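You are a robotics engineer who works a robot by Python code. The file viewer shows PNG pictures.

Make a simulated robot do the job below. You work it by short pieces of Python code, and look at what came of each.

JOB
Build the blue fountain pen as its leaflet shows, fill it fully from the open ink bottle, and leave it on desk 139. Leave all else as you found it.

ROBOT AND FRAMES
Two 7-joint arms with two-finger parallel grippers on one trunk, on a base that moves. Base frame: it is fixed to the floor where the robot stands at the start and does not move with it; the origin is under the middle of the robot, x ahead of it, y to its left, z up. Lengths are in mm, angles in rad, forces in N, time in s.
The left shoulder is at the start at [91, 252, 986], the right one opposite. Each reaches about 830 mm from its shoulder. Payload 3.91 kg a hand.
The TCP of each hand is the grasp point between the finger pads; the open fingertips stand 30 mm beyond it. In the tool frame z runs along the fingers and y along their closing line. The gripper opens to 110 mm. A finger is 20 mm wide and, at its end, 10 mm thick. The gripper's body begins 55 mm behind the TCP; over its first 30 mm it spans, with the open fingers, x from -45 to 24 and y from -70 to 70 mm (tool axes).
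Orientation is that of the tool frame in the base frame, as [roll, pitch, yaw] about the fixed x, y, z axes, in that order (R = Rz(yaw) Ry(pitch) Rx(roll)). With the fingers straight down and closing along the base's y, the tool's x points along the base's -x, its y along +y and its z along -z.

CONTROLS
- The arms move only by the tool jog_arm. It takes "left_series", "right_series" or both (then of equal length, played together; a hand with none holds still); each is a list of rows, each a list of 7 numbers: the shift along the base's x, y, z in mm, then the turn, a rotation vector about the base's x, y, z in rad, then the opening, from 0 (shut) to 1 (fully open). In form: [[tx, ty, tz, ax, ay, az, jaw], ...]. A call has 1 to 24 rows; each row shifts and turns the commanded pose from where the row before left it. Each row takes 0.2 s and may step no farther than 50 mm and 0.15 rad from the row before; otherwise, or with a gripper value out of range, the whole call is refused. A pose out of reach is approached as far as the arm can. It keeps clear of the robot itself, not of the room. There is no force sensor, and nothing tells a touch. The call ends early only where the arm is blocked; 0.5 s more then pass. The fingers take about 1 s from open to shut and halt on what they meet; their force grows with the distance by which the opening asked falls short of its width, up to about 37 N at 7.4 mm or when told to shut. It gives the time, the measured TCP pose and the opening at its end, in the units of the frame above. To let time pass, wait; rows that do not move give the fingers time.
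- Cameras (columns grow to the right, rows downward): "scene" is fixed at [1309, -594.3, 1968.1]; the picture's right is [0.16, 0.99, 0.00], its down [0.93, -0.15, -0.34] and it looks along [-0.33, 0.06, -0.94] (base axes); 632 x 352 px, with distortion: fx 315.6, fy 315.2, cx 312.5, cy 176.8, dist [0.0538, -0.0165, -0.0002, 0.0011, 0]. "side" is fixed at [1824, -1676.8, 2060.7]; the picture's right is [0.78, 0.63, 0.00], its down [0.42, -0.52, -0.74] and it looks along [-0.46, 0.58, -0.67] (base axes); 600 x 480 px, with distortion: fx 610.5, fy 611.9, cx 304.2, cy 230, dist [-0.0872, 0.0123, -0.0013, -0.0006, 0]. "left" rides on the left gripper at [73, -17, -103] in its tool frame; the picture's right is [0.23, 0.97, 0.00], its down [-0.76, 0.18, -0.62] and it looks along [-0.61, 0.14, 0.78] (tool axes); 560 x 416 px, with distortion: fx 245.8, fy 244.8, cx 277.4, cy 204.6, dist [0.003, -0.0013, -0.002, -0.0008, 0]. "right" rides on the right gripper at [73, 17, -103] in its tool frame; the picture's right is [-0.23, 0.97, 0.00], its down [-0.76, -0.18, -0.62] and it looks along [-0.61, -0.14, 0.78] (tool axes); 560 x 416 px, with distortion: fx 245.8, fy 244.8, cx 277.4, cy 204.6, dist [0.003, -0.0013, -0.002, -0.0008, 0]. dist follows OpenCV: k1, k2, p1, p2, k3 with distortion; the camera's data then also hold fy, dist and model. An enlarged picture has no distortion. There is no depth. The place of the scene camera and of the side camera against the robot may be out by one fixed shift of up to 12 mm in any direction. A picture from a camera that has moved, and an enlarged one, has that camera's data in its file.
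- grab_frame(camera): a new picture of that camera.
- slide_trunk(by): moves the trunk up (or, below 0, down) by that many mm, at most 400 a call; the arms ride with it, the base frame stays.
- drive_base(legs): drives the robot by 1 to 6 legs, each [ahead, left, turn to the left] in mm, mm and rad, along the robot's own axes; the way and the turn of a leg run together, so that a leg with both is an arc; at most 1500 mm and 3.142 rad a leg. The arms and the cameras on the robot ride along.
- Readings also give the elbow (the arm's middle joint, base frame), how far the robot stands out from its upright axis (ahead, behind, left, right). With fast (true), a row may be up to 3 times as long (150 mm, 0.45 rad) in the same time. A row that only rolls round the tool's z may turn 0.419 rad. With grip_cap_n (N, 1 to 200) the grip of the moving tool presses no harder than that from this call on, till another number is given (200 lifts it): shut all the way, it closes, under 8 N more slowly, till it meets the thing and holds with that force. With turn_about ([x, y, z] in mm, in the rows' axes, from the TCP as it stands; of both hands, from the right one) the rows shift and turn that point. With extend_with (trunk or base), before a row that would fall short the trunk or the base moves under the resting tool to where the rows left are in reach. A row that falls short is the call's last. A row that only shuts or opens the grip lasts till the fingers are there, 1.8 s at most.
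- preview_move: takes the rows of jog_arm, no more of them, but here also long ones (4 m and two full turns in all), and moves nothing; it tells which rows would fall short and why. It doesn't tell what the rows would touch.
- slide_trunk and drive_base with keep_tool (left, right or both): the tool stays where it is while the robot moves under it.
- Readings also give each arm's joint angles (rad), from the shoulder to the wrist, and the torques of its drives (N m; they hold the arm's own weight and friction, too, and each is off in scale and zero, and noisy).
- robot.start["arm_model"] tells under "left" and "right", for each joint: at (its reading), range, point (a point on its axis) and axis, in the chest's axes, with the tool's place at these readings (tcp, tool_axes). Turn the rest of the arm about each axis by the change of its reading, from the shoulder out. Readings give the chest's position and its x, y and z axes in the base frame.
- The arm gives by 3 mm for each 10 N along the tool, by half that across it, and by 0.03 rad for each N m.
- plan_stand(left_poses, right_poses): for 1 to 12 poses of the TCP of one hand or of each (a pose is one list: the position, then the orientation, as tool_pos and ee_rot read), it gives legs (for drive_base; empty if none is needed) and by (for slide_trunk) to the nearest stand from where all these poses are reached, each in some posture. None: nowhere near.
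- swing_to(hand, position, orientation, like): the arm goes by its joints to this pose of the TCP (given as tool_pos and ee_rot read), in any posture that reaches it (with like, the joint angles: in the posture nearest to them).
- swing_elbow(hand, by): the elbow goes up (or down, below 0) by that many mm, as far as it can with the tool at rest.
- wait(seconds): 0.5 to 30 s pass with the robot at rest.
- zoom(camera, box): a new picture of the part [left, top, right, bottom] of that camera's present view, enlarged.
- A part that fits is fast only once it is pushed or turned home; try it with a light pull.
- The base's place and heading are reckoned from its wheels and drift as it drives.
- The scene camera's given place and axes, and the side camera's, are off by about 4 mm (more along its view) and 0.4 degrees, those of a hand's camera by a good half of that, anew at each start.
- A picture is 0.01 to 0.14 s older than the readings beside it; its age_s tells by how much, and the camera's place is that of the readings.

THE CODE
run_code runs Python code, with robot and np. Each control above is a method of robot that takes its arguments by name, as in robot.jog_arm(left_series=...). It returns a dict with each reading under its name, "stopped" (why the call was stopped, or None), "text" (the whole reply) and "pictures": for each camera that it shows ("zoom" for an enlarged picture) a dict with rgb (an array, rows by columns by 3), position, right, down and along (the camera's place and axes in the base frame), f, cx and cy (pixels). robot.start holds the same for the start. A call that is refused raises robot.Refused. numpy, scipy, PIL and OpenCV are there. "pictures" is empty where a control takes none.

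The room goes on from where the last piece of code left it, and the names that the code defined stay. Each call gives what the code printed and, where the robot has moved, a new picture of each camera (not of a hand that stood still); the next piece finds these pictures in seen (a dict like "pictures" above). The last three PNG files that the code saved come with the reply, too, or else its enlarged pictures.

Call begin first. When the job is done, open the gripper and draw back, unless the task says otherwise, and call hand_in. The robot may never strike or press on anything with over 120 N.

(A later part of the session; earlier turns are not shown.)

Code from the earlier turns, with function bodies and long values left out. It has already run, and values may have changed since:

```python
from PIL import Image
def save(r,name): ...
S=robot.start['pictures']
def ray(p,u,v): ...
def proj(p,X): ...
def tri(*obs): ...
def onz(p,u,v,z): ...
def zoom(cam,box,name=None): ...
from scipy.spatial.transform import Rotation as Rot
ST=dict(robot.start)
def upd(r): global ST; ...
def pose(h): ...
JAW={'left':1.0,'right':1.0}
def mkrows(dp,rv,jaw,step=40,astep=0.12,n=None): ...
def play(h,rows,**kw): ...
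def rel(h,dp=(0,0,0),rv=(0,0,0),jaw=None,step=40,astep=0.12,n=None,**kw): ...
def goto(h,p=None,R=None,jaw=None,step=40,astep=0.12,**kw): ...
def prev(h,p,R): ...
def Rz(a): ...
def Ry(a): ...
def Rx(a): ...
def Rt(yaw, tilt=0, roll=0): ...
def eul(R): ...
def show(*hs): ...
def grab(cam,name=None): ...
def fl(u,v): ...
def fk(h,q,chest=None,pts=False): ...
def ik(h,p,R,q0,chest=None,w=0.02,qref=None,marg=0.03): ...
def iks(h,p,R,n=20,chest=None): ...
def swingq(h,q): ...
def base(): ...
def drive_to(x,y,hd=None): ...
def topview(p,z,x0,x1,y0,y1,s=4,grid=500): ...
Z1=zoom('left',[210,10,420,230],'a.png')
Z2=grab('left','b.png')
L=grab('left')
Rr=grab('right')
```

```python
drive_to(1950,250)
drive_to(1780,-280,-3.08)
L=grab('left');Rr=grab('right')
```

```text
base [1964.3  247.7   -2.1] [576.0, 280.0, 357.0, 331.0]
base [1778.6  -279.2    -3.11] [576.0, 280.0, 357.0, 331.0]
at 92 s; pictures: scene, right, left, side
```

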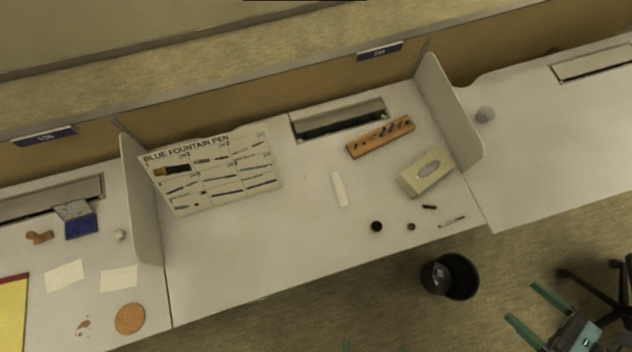

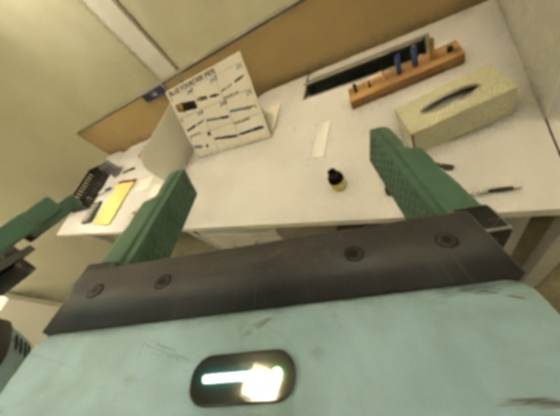

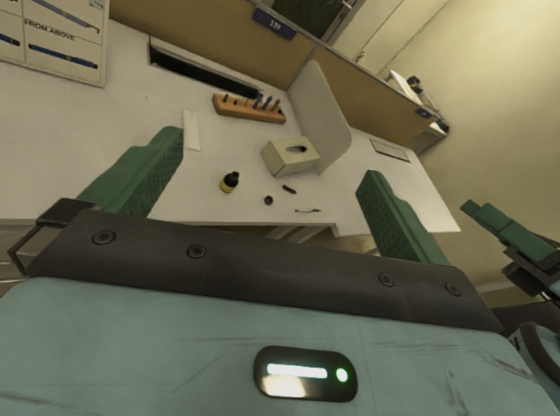

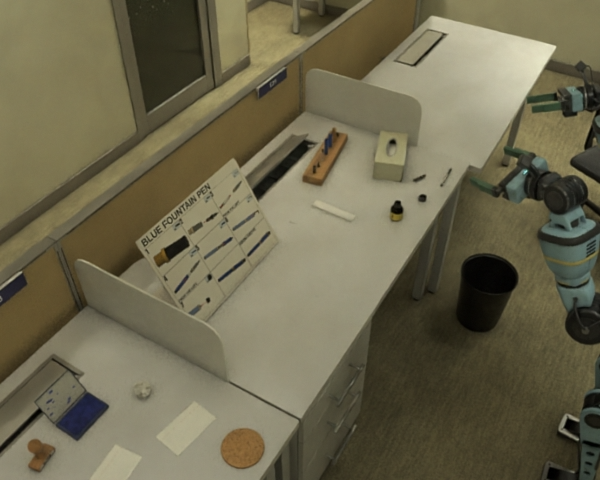

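```python
np.set_printoptions(precision=1)
a=zoom('left',[130,20,350,230],'a.png');b=zoom('right',[280,10,540,215],'b.png')
print(tri((L,235,175),(Rr,333,173)))
```

```text
(array([ 933.4, -270.9,  807.6]), array([1.4, 1.4]))
at 92 s; pictures: a.png, b.png
```

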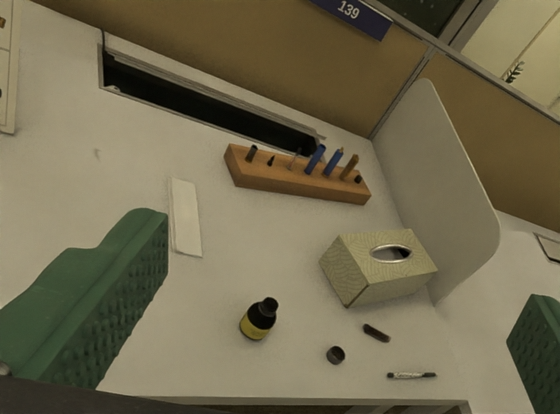

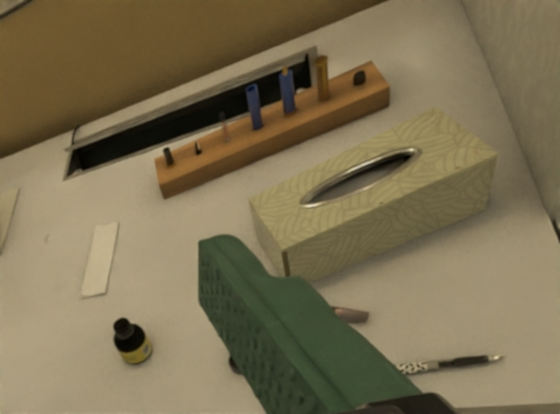

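```python
ob={'c1':((237,172),(160,184)),'c3':((371,194),(389,88)),'barrel':((322,147),(252,87)),'section':((254,147),(166,151)),'bottle':((271,303),(122,325)),'strip':((201,256),(106,293)),'cable':((100,86),(64,179))}
for k,(u,v) in ob.items(): print(k,*tri((a,*u),(b,*v)))
print(onz(a,100,398,757),onz(a,465,401,757))
c=zoom('side',[370,185,430,235],'a.png');d=zoom('scene',[350,205,425,245],'b.png')
zoom('side',[450,250,600,480],'c.png');
```

```text
c1 [ 631.2 -273.2  769.5] [0.7 0.7]
c3 [573.7  20.  777.3] [1.6 1.6]
barrel [ 573.2 -132.1  837.7] [1.8 1.8]
section [ 606.  -255.9  807.6] [0.7 0.7]
bottle [ 934.5 -271.8  813.7] [0.8 0.8]
strip [ 819.9 -339.8  749.8] [0.8 0.8]
cable [ 512.9 -482.3  750.6] [0.3 0.3]
[1061.7 -467.2  757. ] [1029.5  124.7  757. ]
at 92 s; pictures: a.png, b.png, c.png
```

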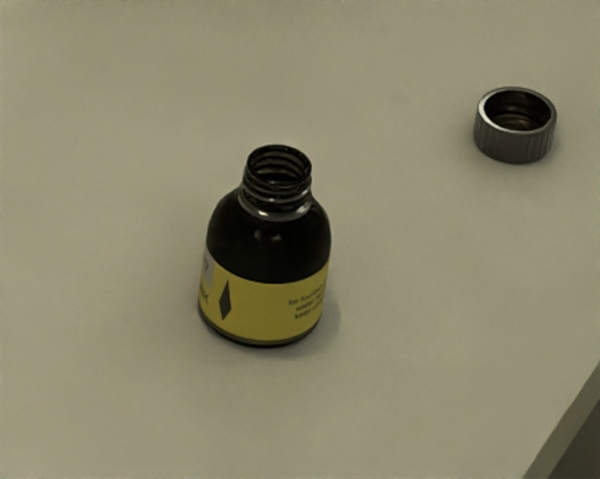

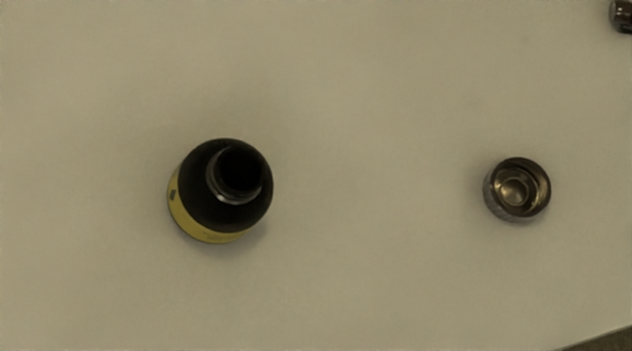

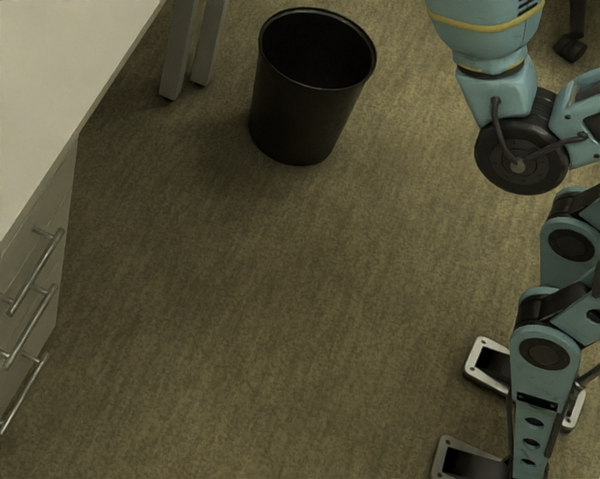

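```python
drive_to(1465,-235,-3.087)
zoom('side',[380,100,600,480],'c.png');
show()
```

```text
base [1464.6 -237.2   -3.1] [575.0, 280.0, 357.0, 331.0]
left [949.3, -437.7, 1205.4] [2.201, -1.14, -2.542] w 109.7 q [0.726, 0.157, -0.087, 2.199, -2.663, 1.386, 0.339] elb [1268.2, -548.1, 984.7]
right [931.6, -75.2, 1203.5] [-2.266, -1.157, 2.683] w 110.0 q [0.717, 0.01, 0.024, 2.208, -2.716, 1.475, 0.157] elb [1242.4, 6.7, 980.9]
at 94 s; pictures: scene, right, left, side, c.png
```

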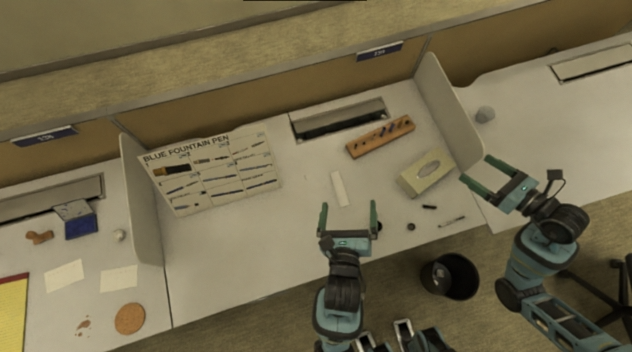

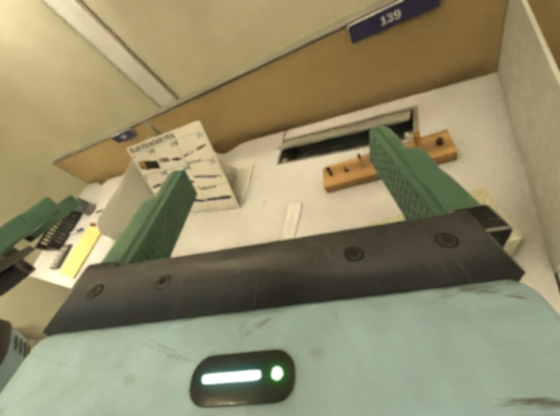

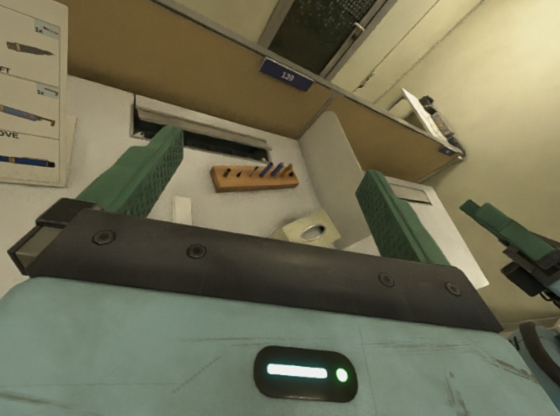

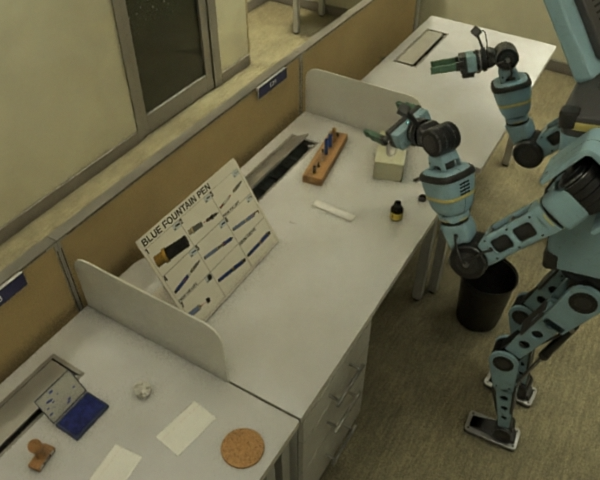

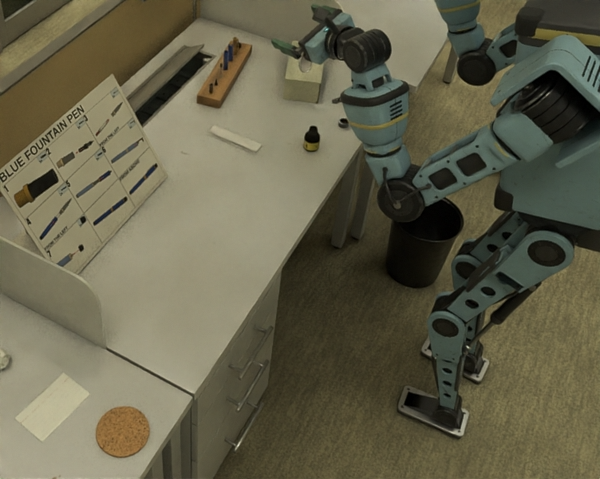

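```python
WO=np.array([1045.,-260,0]);WR=Rz(-3.087)   # W -> odom
def toW(p): return WR.T@(np.array(p,float)-WO)
def frW(p): return WR@np.array(p,float)+WO
FIX=[np.eye(3),np.zeros(3)]  # fixed-camera frame -> W
def kabsch2(A,B):
    A=np.array(A,float);B=np.array(B,float);a=A-A.mean(0);b=B-B.mean(0)
    th=np.arctan2((a[:,0]*b[:,1]-a[:,1]*b[:,0]).sum(),(a[:,0]*b[:,0]+a[:,1]*b[:,1]).sum())
    R=Rz(th);t=B.mean(0)-R@A.mean(0);return R,t,A@R.T+t-B
R_,t_,e=kabsch2([[831.2,-342.7,787.1],[739.4,-62.2,789.5],[752.7,-213.8,850.3],[793.4,-333.6,819.8],tri((c,279,164),(d,238,169))[0]],[toW(x) for x in [[631.2,-273.2,769.5],[573.7,20,777.3],[573.2,-132.1,837.7],[606,-255.9,807.6],[934.5,-271.8,813.7]]])
FIX=[R_,t_];print(e)
def camW(p,cam):
    p=dict(p)
    if cam in('scene','side'): R,t=FIX
    else: R,t=WR.T,-WR.T@WO
    p['position']=R@np.array(p['position'])+t
    for k in('right','down','along'): p[k]=R@np.array(p[k])
    p['cam']=cam
    if cam in('left','right'): p['tool']=pose(cam)
    return p
def pose(h):
    return toW(ST[h+'_tool_pos']),WR.T@Rot.from_euler('xyz',ST[h+'_ee_rot']).as_matrix()
def mkrows(dp,rv,jaw,step=40,astep=0.12,n=None):
    dp=WR@np.array(dp,float);rv=WR@np.array(rv,float)
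    n=n or max(1,int(np.ceil(max(np.linalg.norm(dp)/step,np.linalg.norm(rv)/astep))))
    return [[*(dp/n).tolist(),*(rv/n).tolist(),float(jaw)] for _ in range(n)]
def prev(h,p,R):
    p0,R0=pose(h)
    rv=Rot.from_matrix(R@R0.T).as_rotvec()
    return robot.preview_move(**{h+'_series':mkrows(np.array(p)-p0,rv,JAW[h],n=1)})['text']
def chestW(): return toW(ST['chest position']),WR.T@np.array(ST['chest axes']).T
_fk=fk
def fk(h,q,chest=None,pts=False): return _fk(h,q,chest or chestW(),pts)
def swing(h,X,R,q=None):
    kw={} if q is None else {'like':[float(a) for a in q]}
    try:
        upd(robot.swing_to(hand=h,position=frW(X).tolist(),orientation=eul(WR@R),**kw)); return True
    except robot.Refused as e:
        print(h,'refused',e); return False
def swingq(h,q):
    X,R=fk(h,q);return swing(h,X,R,q)
def grab(cam,name=None):
    p=camW(robot.grab_frame(camera=cam)['pictures'][cam],cam)
    if name: Image.fromarray(p['rgb']).save(name)
    return p
def zoom(cam,box,name=None):
    p=camW(robot.zoom(camera=cam,box=[int(round(x)) for x in box])['pictures']['zoom'],cam)
    if name: Image.fromarray(p['rgb']).save(name)
    return p
SZ={'scene':(632,352),'side':(600,480),'left':(560,416),'right':(560,416)}
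def look(cam,X,k=6,name=None):
    p=grab(cam);u,v=proj(p,X);w,h=SZ[cam]
    bw,bh=w/k,h/k
    l=min(max(u-bw/2,0),w-bw);t=min(max(v-bh/2,0),h-bh)
    return zoom(cam,[l,t,l+bw,t+bh],name)
def show(*hs):
    for h in hs or('left','right'):
        p,R=pose(h)
        print(h,p.round(1),'z',np.round(R[:,2],3).tolist(),'x',np.round(R[:,0],3).tolist(),'w',ST[h+'_width'],'q',ST[h+'_joint angles'],'elb',toW(ST[h+'_elbow']).round(0))
show();print(chestW())
A=zoom('side',[130,150,290,325]);B=zoom('scene',[130,110,300,225])
for n,u,v in[('TL',(97,253),(82,143)),('TR',(365,22),(462,39)),('BR',(488,251),(519,235))]: print(n,tri((A,*u),(B,*v)))
```

```text
[[-8.7 -4.   4.8]
 [ 0.7  1.2 -0.6]
 [ 0.4  1.3 -0.2]
 [ 3.2  0.3 -0.6]
 [ 4.4  1.2 -3.3]]
left [ 105.3  172.2 1205.4] z [0.877, -0.413, -0.246] x [0.357, 0.216, 0.909] w 109.7 q [0.726, 0.157, -0.087, 2.199, -2.663, 1.386, 0.339] elb [-207.  300.  985.]
right [ 103.1 -190.7 1203.5] z [0.888, 0.381, -0.258] x [0.35, -0.197, 0.916] w 110.0 q [0.717, 0.01, 0.024, 2.208, -2.716, 1.475, 0.157] elb [-212. -256.  981.]
(array([-426.8,    0.1, 1254.2]), array([[ 1. ,  0. ,  0.2],
       [-0. ,  1. , -0. ],
       [-0.2,  0. ,  1. ]]))
TL (array([ 530.5,  716.6, 1010.3]), array([1.5, 1.5]))
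TR (array([ 529.8,  298.6, 1010.5]), array([1.7, 1.7]))
BR (array([381. , 299.8, 745.8]), array([2.6, 2.6]))
at 94 s; pictures: 101_zoom.png, 102_zoom.png
```

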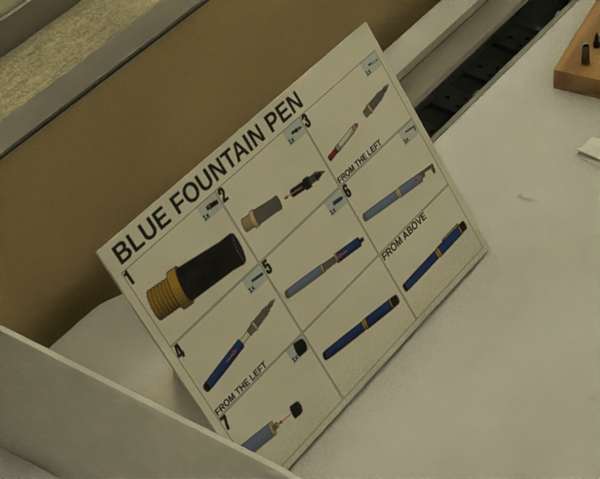

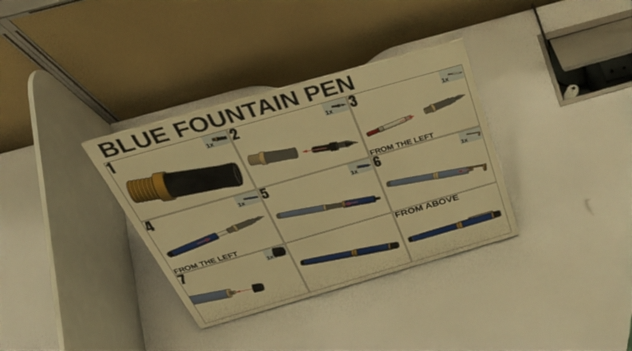

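```python
r=upd(robot.drive_base(legs=[[140,0,0]]));print(toW([*base()[:2],0]),base()[2]+3.087)
print(prev('left',[260,500,1060],Rt(0,1.2,np.pi)))
goto('left',[260,500,1060],Rt(0,1.2,np.pi));show('left')
```

```text
[-282.4   -0.7    0. ] -0.009999999999999787
every row is in reach
left [ 261.8  498.8 1063.2] z [0.932, -0.002, -0.362] x [0.362, -0.001, 0.932] w 109.7 q [0.375, 0.56, 0.353, 1.801, -2.4, 0.967, -0.194] elb [-178.  435.  983.]
at 99 s; pictures: scene, right, left, side
```

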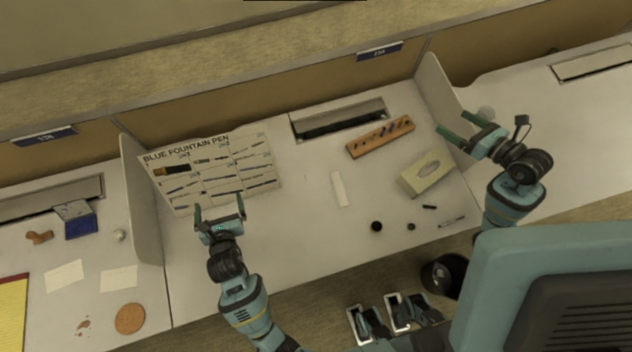

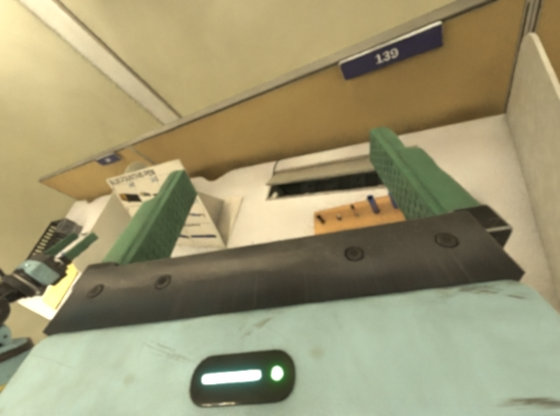

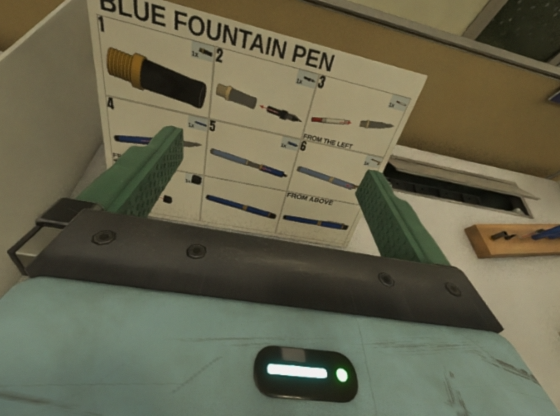

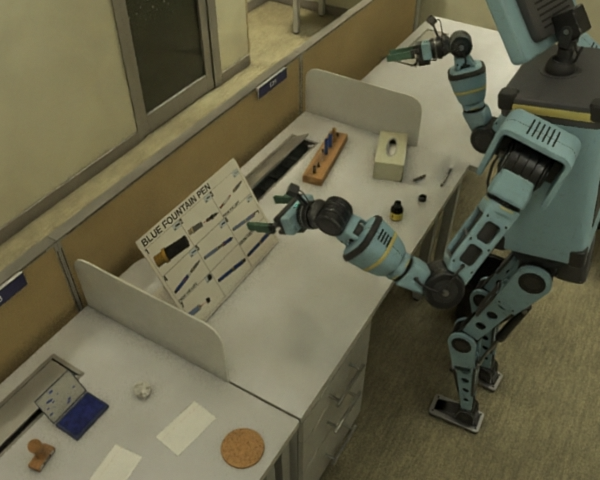

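```python
goto('left',[290,520,965],Rt(0,1.3,np.pi))
p=grab('left')
def panel(i,j):  # row i, col j
    TL=np.array([530,717,1010.]);rt=np.array([0,-418,0.]);dn=np.array([-149,0,-264.])
    return TL+rt*(0.18+0.32*j)+dn*(0.27+0.28*i)
ims=[look('left',panel(0,j),4)['rgb'] for j in range(3)]
Image.fromarray(np.hstack(ims)).save('a.png')
ims=[look('left',panel(1,j),4)['rgb'] for j in range(3)]
Image.fromarray(np.hstack(ims)).save('b.png')
ims=[look('left',panel(2,j),4)['rgb'] for j in range(3)]
Image.fromarray(np.hstack(ims)).save('c.png')
```

```text
at 100 s; pictures: scene, left, side, a.png, b.png, c.png
```

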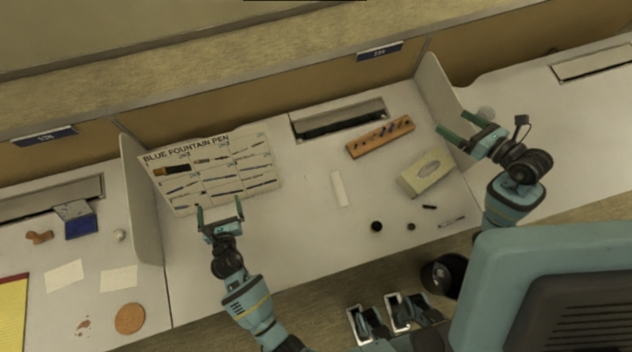

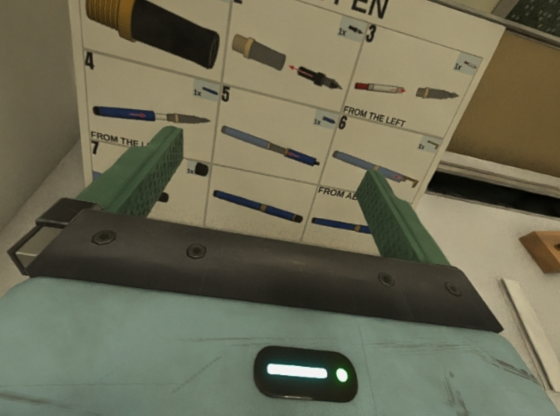

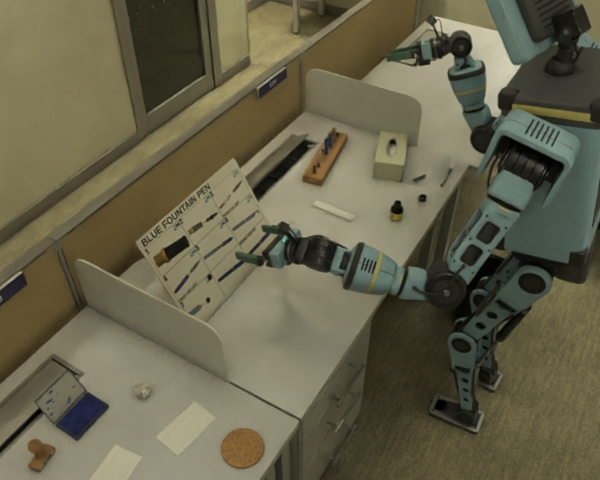

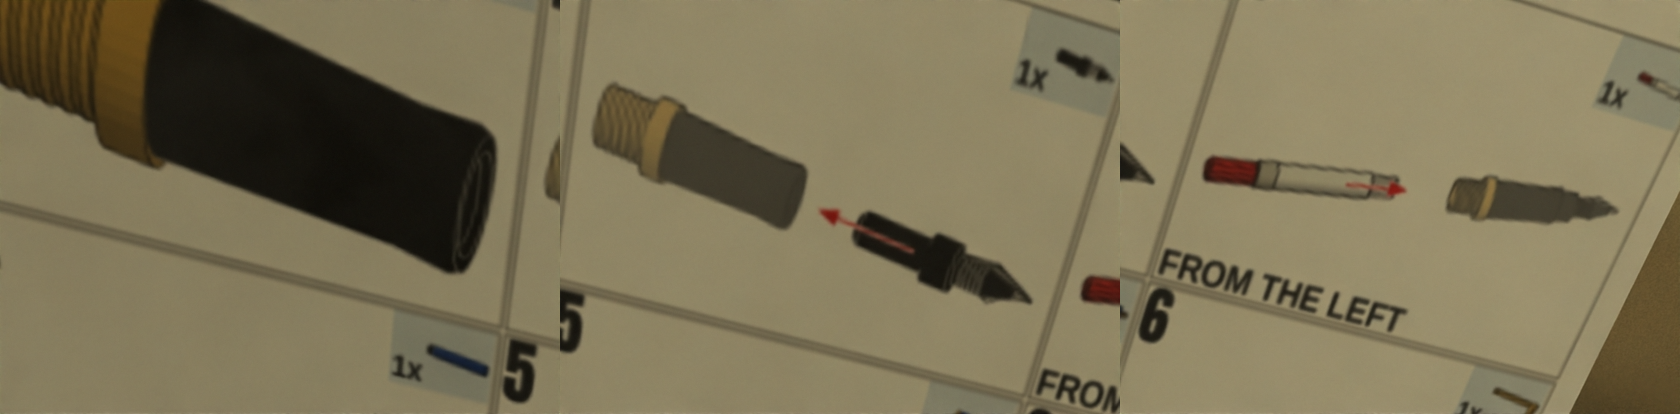

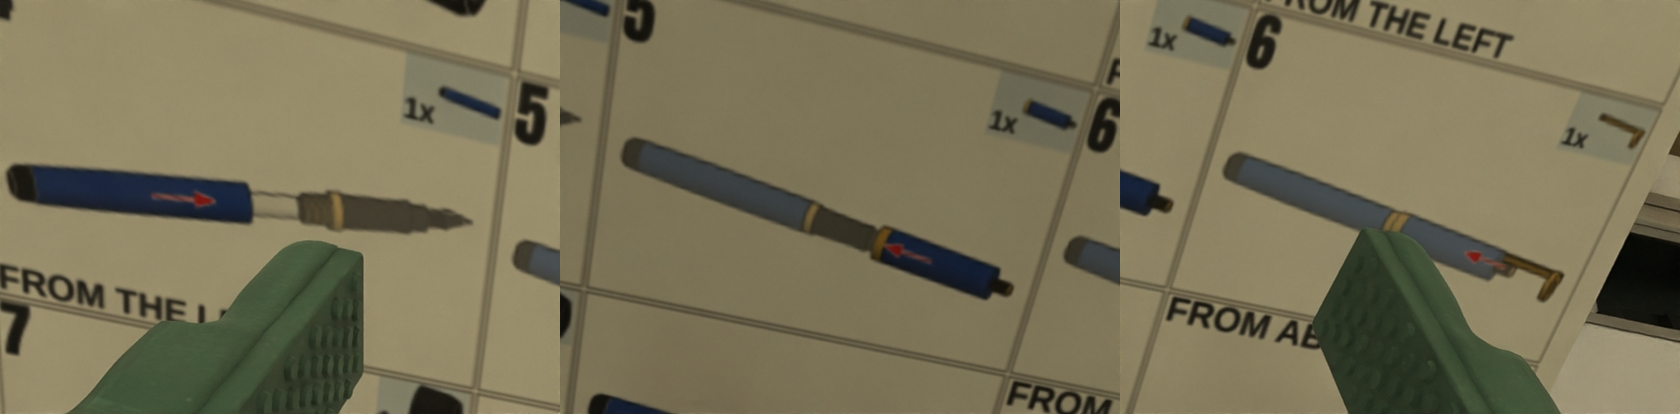

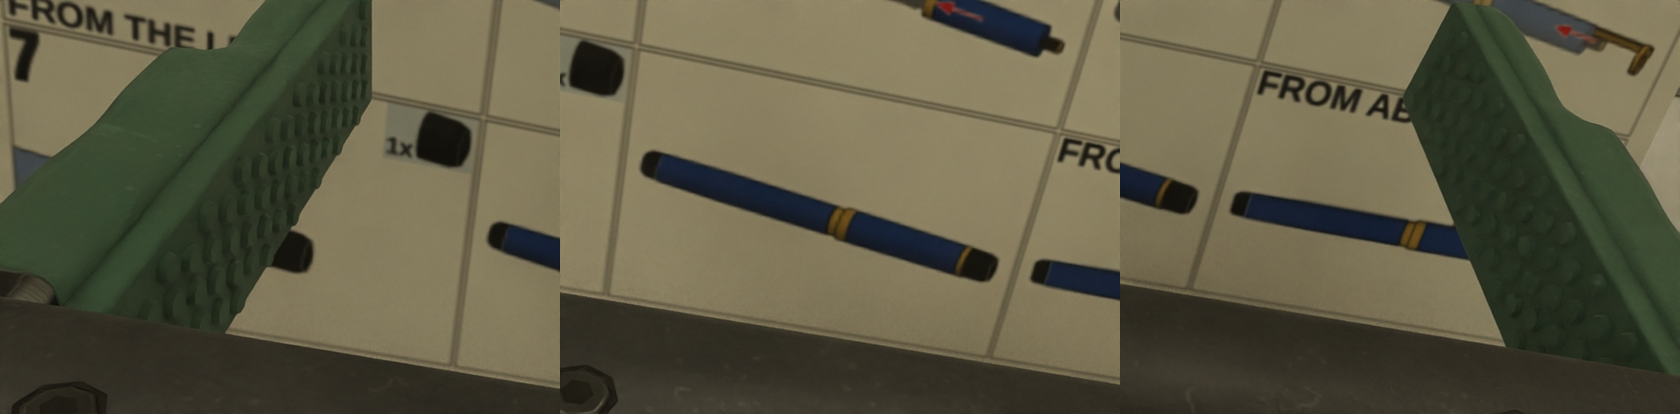

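```python
goto('left',[230,300,1220],Rt(-0.2,1.2,np.pi))
r=upd(robot.slide_trunk(by=-170))
show();print(chestW(),ST['stands out'])
zoom('side',[380,100,600,400],'c.png');
```

```text
left [ 228.9  300.7 1049.9] z [0.914, -0.181, -0.362] x [0.355, -0.074, 0.932] w 109.7 q [1.047, 0.77, 0.038, 2.447, -2.407, 1.501, 0.468] elb [-60. 480. 873.]
right [ 242.2 -194.1 1034.4] z [0.887, 0.382, -0.258] x [0.35, -0.193, 0.917] w 110.0 q [1.059, 0.305, -0.11, 2.428, -2.621, 1.489, 0.499] elb [ -28. -355.  808.]
(array([-221.2,   -2.7, 1079.7]), array([[ 0.8,  0. ,  0.5],
       [-0. ,  1. , -0. ],
       [-0.5,  0. ,  0.8]])) [574.0, 310.0, 564.0, 412.0]
at 105 s; pictures: scene, right, left, side, c.png
```

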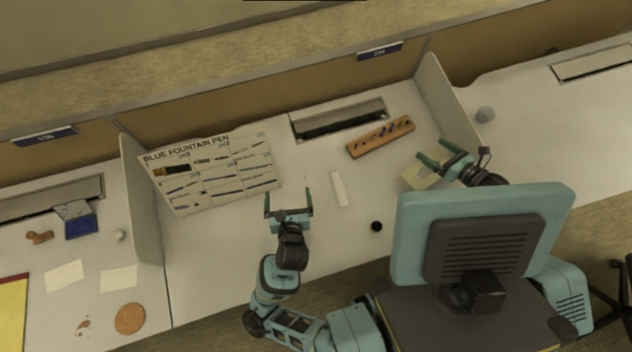

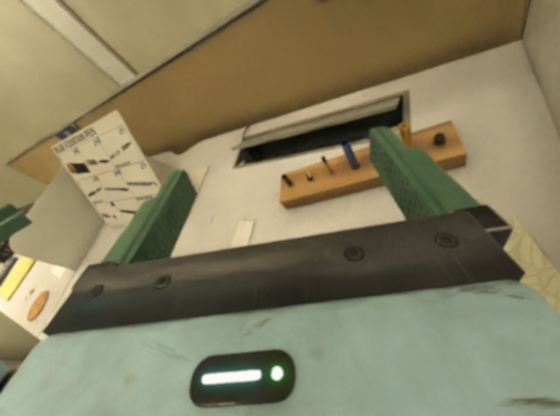

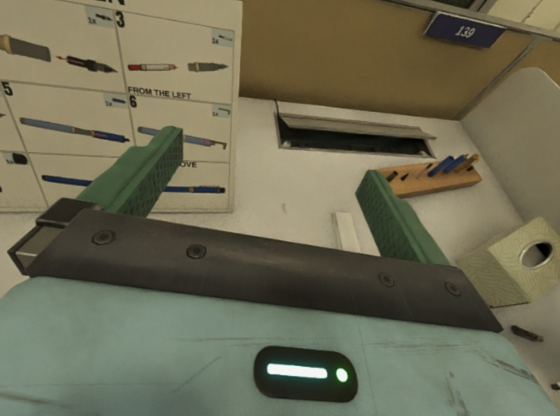

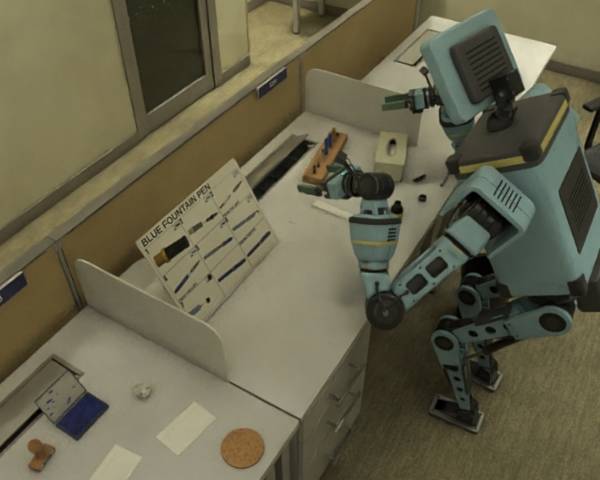

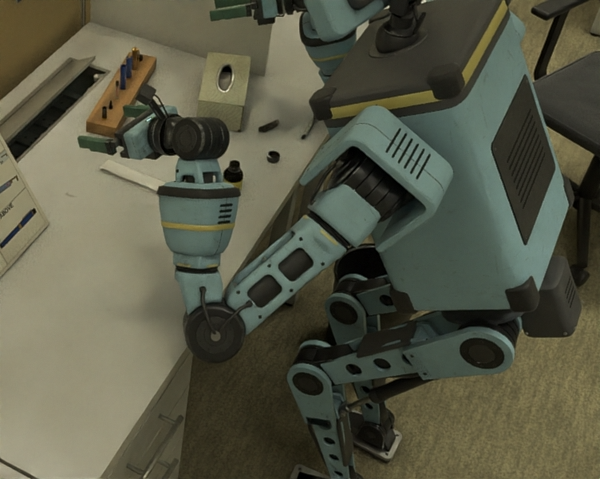

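```python
r=upd(robot.slide_trunk(by=100))
for h in('left','right'): upd(robot.swing_elbow(hand=h,by=250))
show()
sc=camW(S['scene'],'scene');sd=camW(S['side'],'side')
for n,u,v in[('div back top',(429,53),(312,69)),('div front top',(482,148),(418,101)),('div front bot',(462,172),(420,146)),('box1',(396,178),(376,163)),('box2',(417,193),(405,166)),('box3',(455,166),(407,133)),('box4',(439,147),(380,132)),('cap',(412,227),(422,196)),('usb',(429,207),(419,178)),('pen',(439,227),(441,186)),('pen',(465,217),(451,168)),('strip',(335,172),(315,202)),('strip',(343,205),(353,217))]:
    print(n,*tri((sc,*u),(sd,*v)))
```

```text
left [ 230.4  300.9 1148.8] z [0.916, -0.176, -0.36] x [0.353, -0.072, 0.933] w 109.7 q [2.375, 1.4, -1.873, 2.374, -2.491, 0.86, 1.189] elb [-139.  569. 1204.]
right [ 241.5 -194.3 1133.3] z [0.888, 0.381, -0.256] x [0.348, -0.195, 0.917] w 110.0 q [1.887, 1.124, -1.482, 2.344, -2.761, 0.848, 1.6] elb [ -64. -545. 1172.]
div back top [ 663.3 -389.6  951.6] [0.4 0.4]
div front top [ 239.3 -407.2  932.6] [3. 3.]
div front bot [ 213.5 -412.7  745.8] [7.1 7.1]
box1 [ 254.3 -115.1  835.8] [0.7 0.7]
box2 [ 176.2 -174.6  816.2] [3.6 3.6]
box3 [ 236.2 -345.4  831.5] [3.9 3.9]
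box4 [ 336.2 -336.6  806.4] [5.2 5.2]
cap [  76.3 -122.2  761.2] [4.2 4.2]
usb [ 128.1 -219.9  752.7] [2.8 2.8]
pen [  46.4 -224.7  746.9] [3.3 3.3]
pen [  51.3 -331.5  754.7] [2.6 2.6]
strip [376.7  79.4 751.6] [2.7 2.7]
strip [230.1  96.2 764.3] [0.4 0.4]
at 113 s; pictures: scene, right, left, side
```

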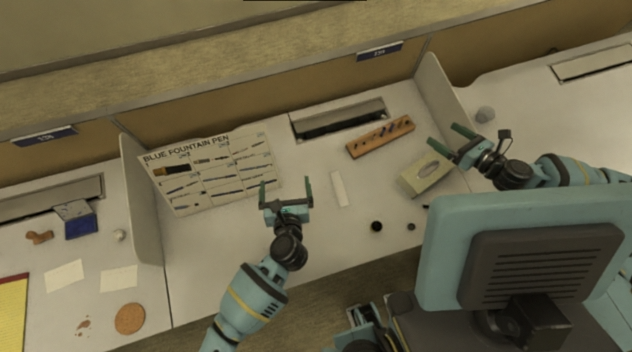

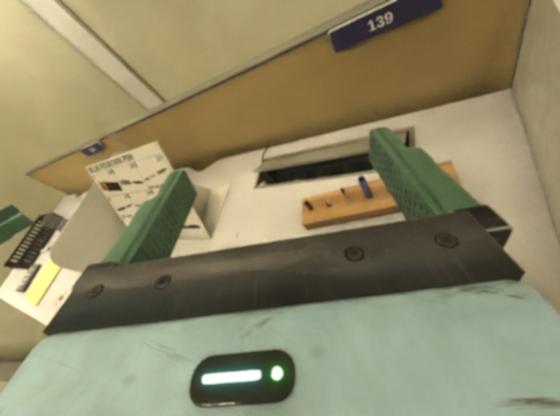

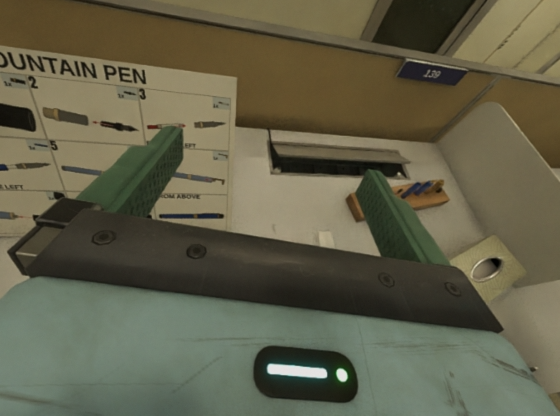

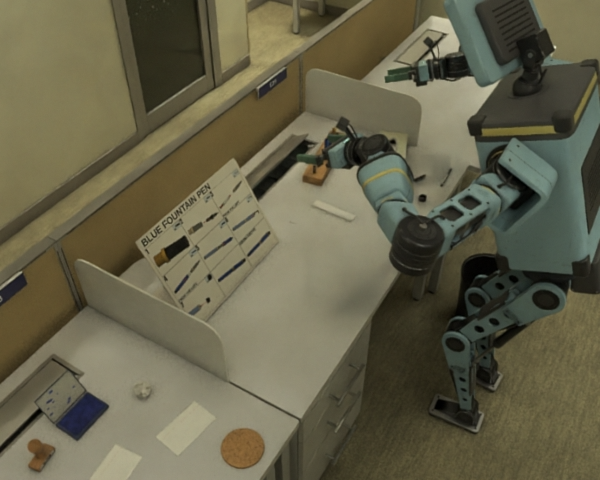

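```python
z=zoom('side',[400,40,600,440],'a.png')
def ony(p,u,v,y):
    o,d=ray(p,u,v);return o+d*(y-o[1])/d[1]
sd=grab('side')
c,C=chestW()
for n,uv,y in[('top front',(470,127),180),('bottom front',(503,262),170),('bottom rear',(572,283),170),('knee',(443,343),160),('hip',(545,297),170),('toe',(430,412),160)]:
    X=ony(sd,*uv,y);print(n,X,'chest',C.T@(X-c))
print(c,toW([*base()[:2],0]))
```

```text
top front [ -99.4  180.  1257.1] chest [108.5 183.3 118.9]
bottom front [-262.9  170.   874.9] chest [ 101.5  171.7 -296.8]
bottom rear [-447.6  170.   890.3] chest [ -75.2  169.8 -352.2]
knee [-156.9  160.   435.3] chest [ 365.8  162.7 -663.6]
hip [-397.8  170.   807.6] chest [   2.1  170.3 -410. ]
toe [-174.6  160.    24.8] chest [  504.5   162.6 -1050.5]
[-246.6   -1.8 1188. ] [-282.2   -0.7    0. ]
at 113 s; pictures: a.png
```

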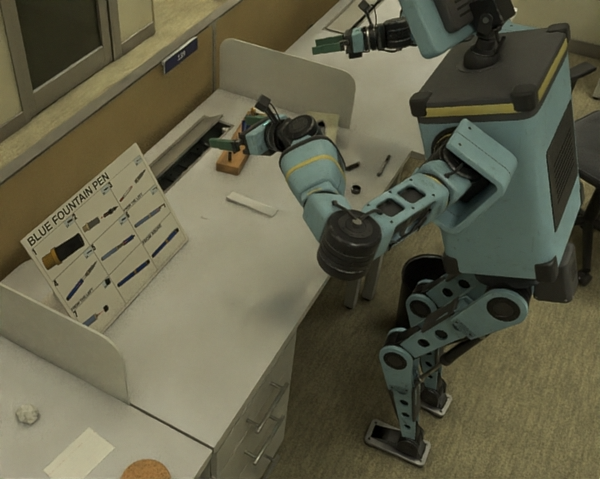

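```python
def sd_box(P,c,half,R=np.eye(3)):
    d=np.abs((P-np.array(c))@R)-np.array(half)
    return np.linalg.norm(np.maximum(d,0),axis=1)+np.minimum(d.max(1),0)
OBS={'desk':([350,0,735],[350,2000,15],np.eye(3)),'divider':([450,-402,850],[255,14,105],np.eye(3)),
 'tissue':([252,-238,792],[55,118,44],Rz(0.38)),'leaflet':([470,508,878],[12,212,155],Ry(0.514)),
 'bottle':([111,6,782],[23,23,33],np.eye(3)),'rack':([464,-153,763],[35,150,14],Rz(0.207)),'parts':([472,-193,810],[8,52,42],Rz(0.207)),
 'partition':([720,0,500],[22,2000,500],np.eye(3)),'flap':([590,30,765],[45,175,25],np.eye(3))}
def handpts(h,X,R,w=110):
    s=1 if h=='left' else -1
    L=[]
    for y in(-60,-30,0,30,60):
        for x in(-35,-10,14):
            for z in(-65,-95): L.append([x,y,z,10])
    for z in(-130,-160,-190): L.append([0,0,z,55])
    L+= [[78,-17*s,-108,22],[50,-8*s,-120,20]]
    for z in(-45,-25,-5,10,22):
        for sg in(-1,1): L.append([0,sg*(w/2+7),z,9])
    L=np.array(L,float);return L[:,:3]@R.T+X,L[:,3]
def armpts(h,q,w=110):
    X,R,Pp,_=fk(h,q,pts=True)
    a=[Pp[1]+(Pp[3]-Pp[1])*t for t in np.linspace(0.3,1,5)]+[Pp[3]+(Pp[5]-Pp[3])*t for t in np.linspace(0.15,0.85,6)]
    P,r=handpts(h,X,R,w)
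    return np.vstack([a,P]),np.r_[[58]*5,[50,58,66,68,62,50],r]
def clear(h,q,w=None):
    P,r=armpts(h,q,ST[h+'_width'] if w is None else w)
    return {k:(sd_box(P,*o)-r).min() for k,o in OBS.items()}
def plan(h,p,R,q=None,n=8,w=None,verbose=True):
    q=np.array(ST[h+'_joint angles']) if q is None else q
    p0,R0=fk(h,q);rv=Rot.from_matrix(R@R0.T).as_rotvec();m={};E=0
    for t in np.linspace(0,1,n+1)[1:]:
        q,e,a=ik(h,p0+(np.array(p)-p0)*t,Rot.from_rotvec(rv*t).as_matrix()@R0,q,w=0.03);E=max(E,e,a*200)
        for k,v in clear(h,q,w).items(): m[k]=min(m.get(k,1e9),v)
    if verbose: print(h,'plan q',np.round(q,2).tolist(),'err %.0f'%E,'elb',fk(h,q,pts=True)[2][3].round(),{k:int(v) for k,v in m.items() if v<60})
    return q
_show=show
def show(*hs):
    for h in hs or('left','right'):
        _show(h);c={k:int(v) for k,v in clear(h,ST[h+'_joint angles']).items() if v<60}
        if c: print('   near',c)
np.set_printoptions(precision=2)
ch=(np.array([-92,-30,1100.]),Ry(0.53))
for p in([438,-28,800],[490,-276,790],[464,-153,950]):
  for yaw in(0,):
    for q in iks('right',p,Rt(yaw),10,ch): print(p,q,fk('right',q,ch,True)[2][3].round())
plan('right',[250,-230,1080],Rt(np.pi*0.9,0,0));plan('right',[250,-230,1080],Rt(1.5,0,0));plan('right',[250,-230,1080],Rt(-1.5,0,0));
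```

```text
[438, -28, 800] [ 1.51 -0.11 -0.77  1.07  0.59 -1.87  0.76] [ 209. -224.  923.]
[438, -28, 800] [ 1.38 -0.31 -0.38  1.07  0.1  -1.95  0.51] [ 179. -171.  903.]
[438, -28, 800] [ 1.98  0.06 -1.71  1.07 -1.6   1.39 -2.11] [ 256. -271. 1047.]
[490, -276, 790] [ 1.41  0.19 -0.36  1.11  0.43 -1.91  0.24] [ 197. -336.  903.]
[490, -276, 790] [ 1.9   0.52 -1.55  1.11 -1.7   1.42 -2.54] [ 222. -422. 1029.]
[490, -276, 790] [ 2.31 -0.37  2.45  1.11  0.95  0.99  2.68] [ 240. -179. 1133.]
[490, -276, 790] [ 1.51  0.35 -0.69  1.11  0.77 -1.8   0.41] [ 203. -378.  930.]
[464, -153, 950] [ 2.15  0.36 -1.49  1.24 -1.56  1.68 -2.26] [ 247. -370. 1107.]
right plan q [2.13, 0.7, -1.56, 1.6, -1.43, 1.69, 1.21] err 0 elb [  37. -449. 1228.] {}
right plan q [1.95, 0.68, -1.29, 1.6, -1.57, 1.85, 2.55] err 0 elb [  44. -444. 1186.] {}
right plan q [2.24, 0.7, -1.71, 1.6, -1.35, 1.61, -0.76] err 0 elb [  32. -448. 1253.] {}
at 113 s; pictures: none, as the robot has not moved
```

```python
goto('right',[250,-230,1100],Rt(-1.5,0,0))
show()
b=frW([-160,-25,0])
drive_to(b[0],b[1],-3.087)
show();print(toW([*base()[:2],0]),chestW()[0])
```

```text
left [ 230.3  300.9 1148.7] z [0.916, -0.176, -0.36] x [0.353, -0.072, 0.933] w 109.7 q [2.363, 1.398, -1.883, 2.372, -2.508, 0.855, 1.199] elb [-143.  573. 1209.]
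right [ 250.2 -229.6 1099.2] z [-0.001, 0.002, -1.0] x [-0.072, 0.997, 0.002] w 110.0 q [2.321, 0.679, -1.799, 1.574, -1.285, 1.58, -0.787] elb [  25. -441. 1278.]
base [1204.8  -228.1    -3.09] [603.0, 280.0, 644.0, 513.0]
left [ 348.8  279.5 1150.2] z [0.916, -0.174, -0.361] x [0.355, -0.069, 0.932] w 109.7 q [2.363, 1.398, -1.883, 2.37, -2.508, 0.855, 1.199] elb [ -25.  549. 1211.]
right [ 372.4 -251.8 1100.5] z [0.001, 0.003, -1.0] x [-0.077, 0.997, 0.003] w 110.0 q [2.321, 0.681, -1.798, 1.576, -1.283, 1.58, -0.785] elb [ 149. -468. 1277.]
[-161.3   -23.13    0.  ] [-126.96  -26.91 1191.6 ]
at 119 s; pictures: scene, right, left, side
```

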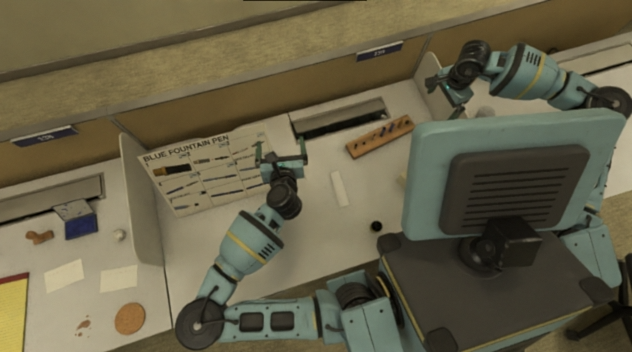

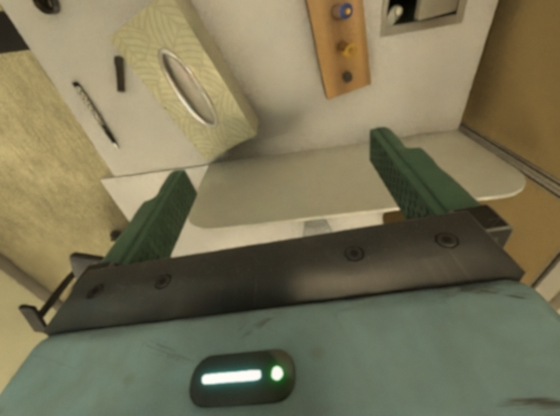

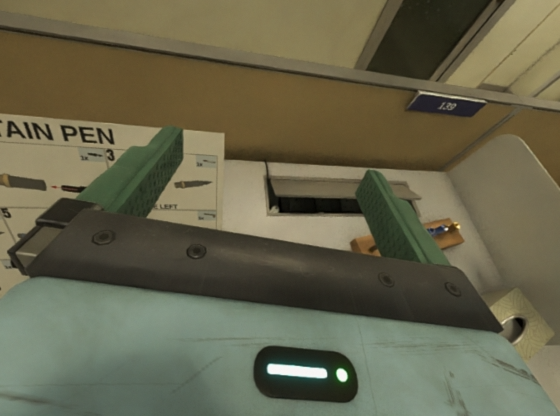

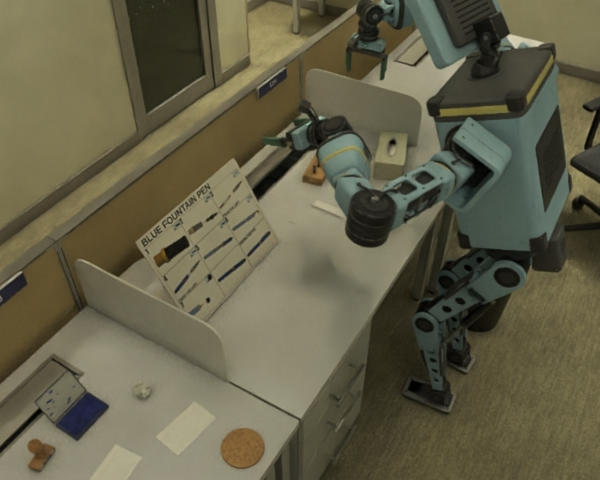

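```python
upd(robot.slide_trunk(by=-80))
plan('left',[350,100,1000],Rt(-0.2,1.25,np.pi))
goto('left',[350,100,1000],Rt(-0.2,1.25,np.pi))
plan('left',[375,-45,860],Rt(-0.2,1.25,np.pi))
show();print(chestW()[0])
```

```text
left plan q [2.69, 0.55, -2.33, 2.43, -2.83, 1.3, 2.15] err 8 elb [ 168.  379. 1250.] {}
left plan q [2.44, -0.19, -2.52, 1.95, -2.8, 1.38, 2.62] err 12 elb [ 226.  145. 1186.] {'tissue': 22}
left [ 349.6  148.1 1017.2] z [0.926, -0.179, -0.333] x [0.327, -0.064, 0.943] w 109.7 q [1.957, 0.986, -1.501, 2.482, -2.862, 1.328, 1.447] elb [ 117.  482. 1074.]
right [ 373.2 -251.1 1019.4] z [-0.004, 0.005, -1.0] x [-0.074, 0.997, 0.005] w 110.0 q [2.11, 0.707, -1.262, 1.663, -1.522, 1.887, -0.681] elb [ 184. -475. 1112.]
[-104.52  -26.84 1109.  ]
at 123 s; pictures: scene, right, left, side
```

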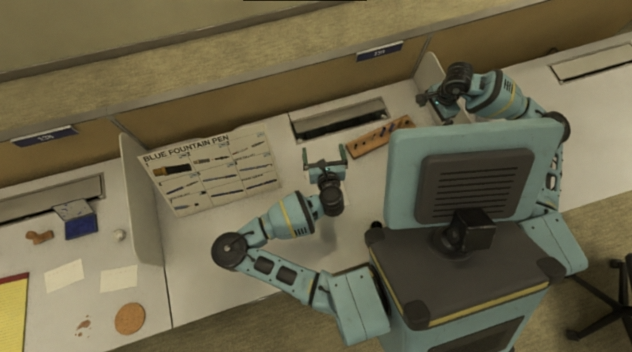

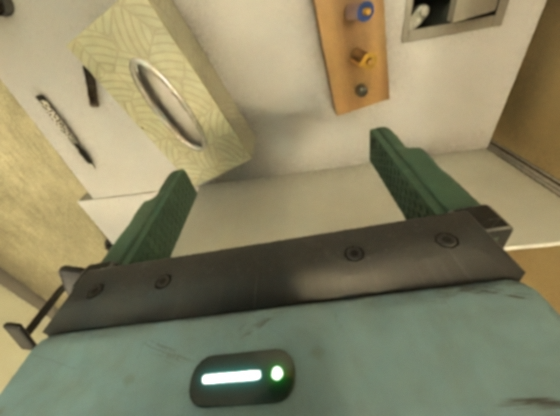

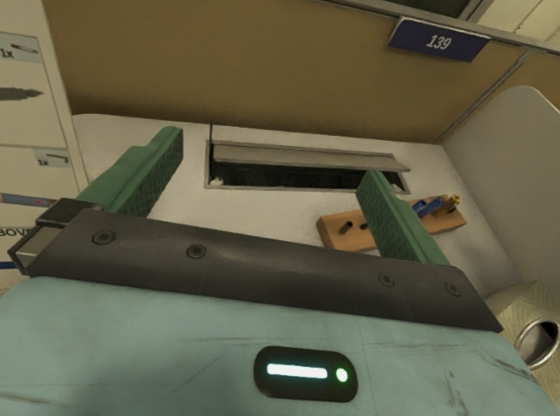

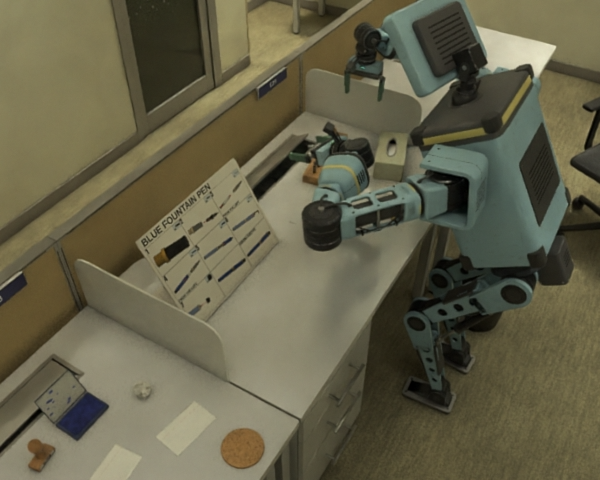

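```python
print(ST['text'][:600])
def play(h,rows,**kw):
    for i in range(0,len(rows),24):
        r=upd(robot.jog_arm(**{h+'_series':rows[i:i+24]},**kw))
        first=r['text'].split('\n')[0]
        if not first.startswith('time'): print('!!',first)
        if r['stopped'] or 'short' in r['text']: 
            print('!!',[l for l in r['text'].split('\n') if 'short' in l]);break
    return r
for p,R in[([375,-45,860],Rt(-0.5,1.25,np.pi)),([464,-153,822],Rt(-0.6,1.35,np.pi)),([350,-50,950],Rt(-0.9,np.pi/2,np.pi)),([200,0,900],Rt(-1.3,np.pi/2,np.pi))]:
    print(p)
    for q in iks('left',p,R,14): print('  ',q,fk('left',q,pts=True)[2][3].round(),{k:int(v) for k,v in clear('left',q,30).items() if v<40})
```

```text
time: 123.0
left_tool_pos: [704.0, -427.0, 1017.2]
left_ee_rot: [-3.139, -1.231, 3.002]
left_width: 109.7
left_joint angles: [1.957, 0.986, -1.501, 2.482, -2.862, 1.328, 1.447]
left_joint torques: [12.87, 1.46, 7.55, -0.26, -0.77, -0.01, 0.01]
left_elbow: [954.1, -747.8, 1074.2]
left hand out of reach, approached as far as the arm can: row 4 (row 4: joint 4, 5 at its end (1 is at the shoulder); short by 10.0 mm and 0.017 rad)
right_tool_pos: [658.7, -29.6, 1019.4]
right_ee_rot: [-3.138, -0.005, -1.442]
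right_width: 110.0
right_joint angles: [2.11, 0.707, -1.262, 1.663, -1.522, 1.887, -0.681]
r
[375, -45, 860]
   [ 0.52 -0.37 -0.33  2.    0.02 -0.9   2.75] [-59.  95. 792.] {'desk': 14, 'bottle': -6}
   [ 1.41  0.46 -1.4   2.   -0.18 -1.04 -1.9 ] [158. 344. 905.] {}
[464, -153, 822]
   [ 1.48  0.11 -1.46  1.35 -0.36 -0.64 -1.7 ] [190. 231. 911.] {'tissue': 28, 'rack': 15, 'parts': -16}
   [ 0.86 -0.37 -0.4   1.35  0.1  -0.48  2.85] [ 40.  93. 819.] {'desk': 11, 'tissue': 28, 'bottle': -33, 'rack': 15, 'parts': -16}
[350, -50, 950]
   [ 0.6  -0.37 -0.18  2.09  0.74 -1.07  2.3 ] [-34. 101. 793.] {'desk': -2, 'bottle': 18}
   [ 0.79  0.15 -0.53  2.09 -2.49  0.68 -0.26] [ 25. 259. 786.] {'desk': -22}
   [ 1.52  0.64 -1.42  2.09 -0.4  -0.51 -1.67] [157. 398. 949.] {}
   [ 1.43  0.62 -1.32  2.09  2.83  0.49  1.32] [146. 395. 929.] {}
[200, 0, 900]
   [ 1.13  0.93 -1.27  2.32 -1.14 -0.01 -1.18] [ 48. 474. 921.] {}
   [ 0.76  0.79 -0.84  2.32 -1.63  0.29 -0.78] [ -8. 446. 860.] {}
   [-0.91  2.54  0.58  2.32 -1.4  -0.89 -0.58] [ 198.  400. 1114.] {}
   [ 0.53  0.58 -0.56  2.32  1.46 -0.57  2.3 ] [-57. 396. 813.] {'desk': 27}
   [ 1.13  0.93 -1.27  2.32  2.02  0.01  1.95] [ 48. 474. 921.] {}
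at 123 s; pictures: none, as the robot has not moved
```

```python
q,e,a=ik('left',np.array([390,90,1020.]),Rt(-0.5,1.25,np.pi),np.array([1.8,0.7,-1.5,2.3,-0.1,-1.1,-1.7]));print(q,e,a)
swingq('left',q);show()
```

```text
[ 1.97  0.92 -1.5   2.28  0.36 -0.91 -1.86] 0.011683320738164074 0.00012694620974323584
left [ 389.9   90.3 1020. ] z [0.835, -0.451, -0.316] x [0.278, -0.151, 0.949] w 109.7 q [1.962, 0.916, -1.489, 2.279, 0.363, -0.92, -1.876] elb [ 141.  469. 1071.]
right [ 372.9 -251.3 1019.8] z [-0.004, 0.005, -1.0] x [-0.074, 0.997, 0.005] w 110.0 q [2.11, 0.707, -1.262, 1.663, -1.522, 1.887, -0.681] elb [ 183. -474. 1114.]
at 128 s; pictures: scene, left, side
```

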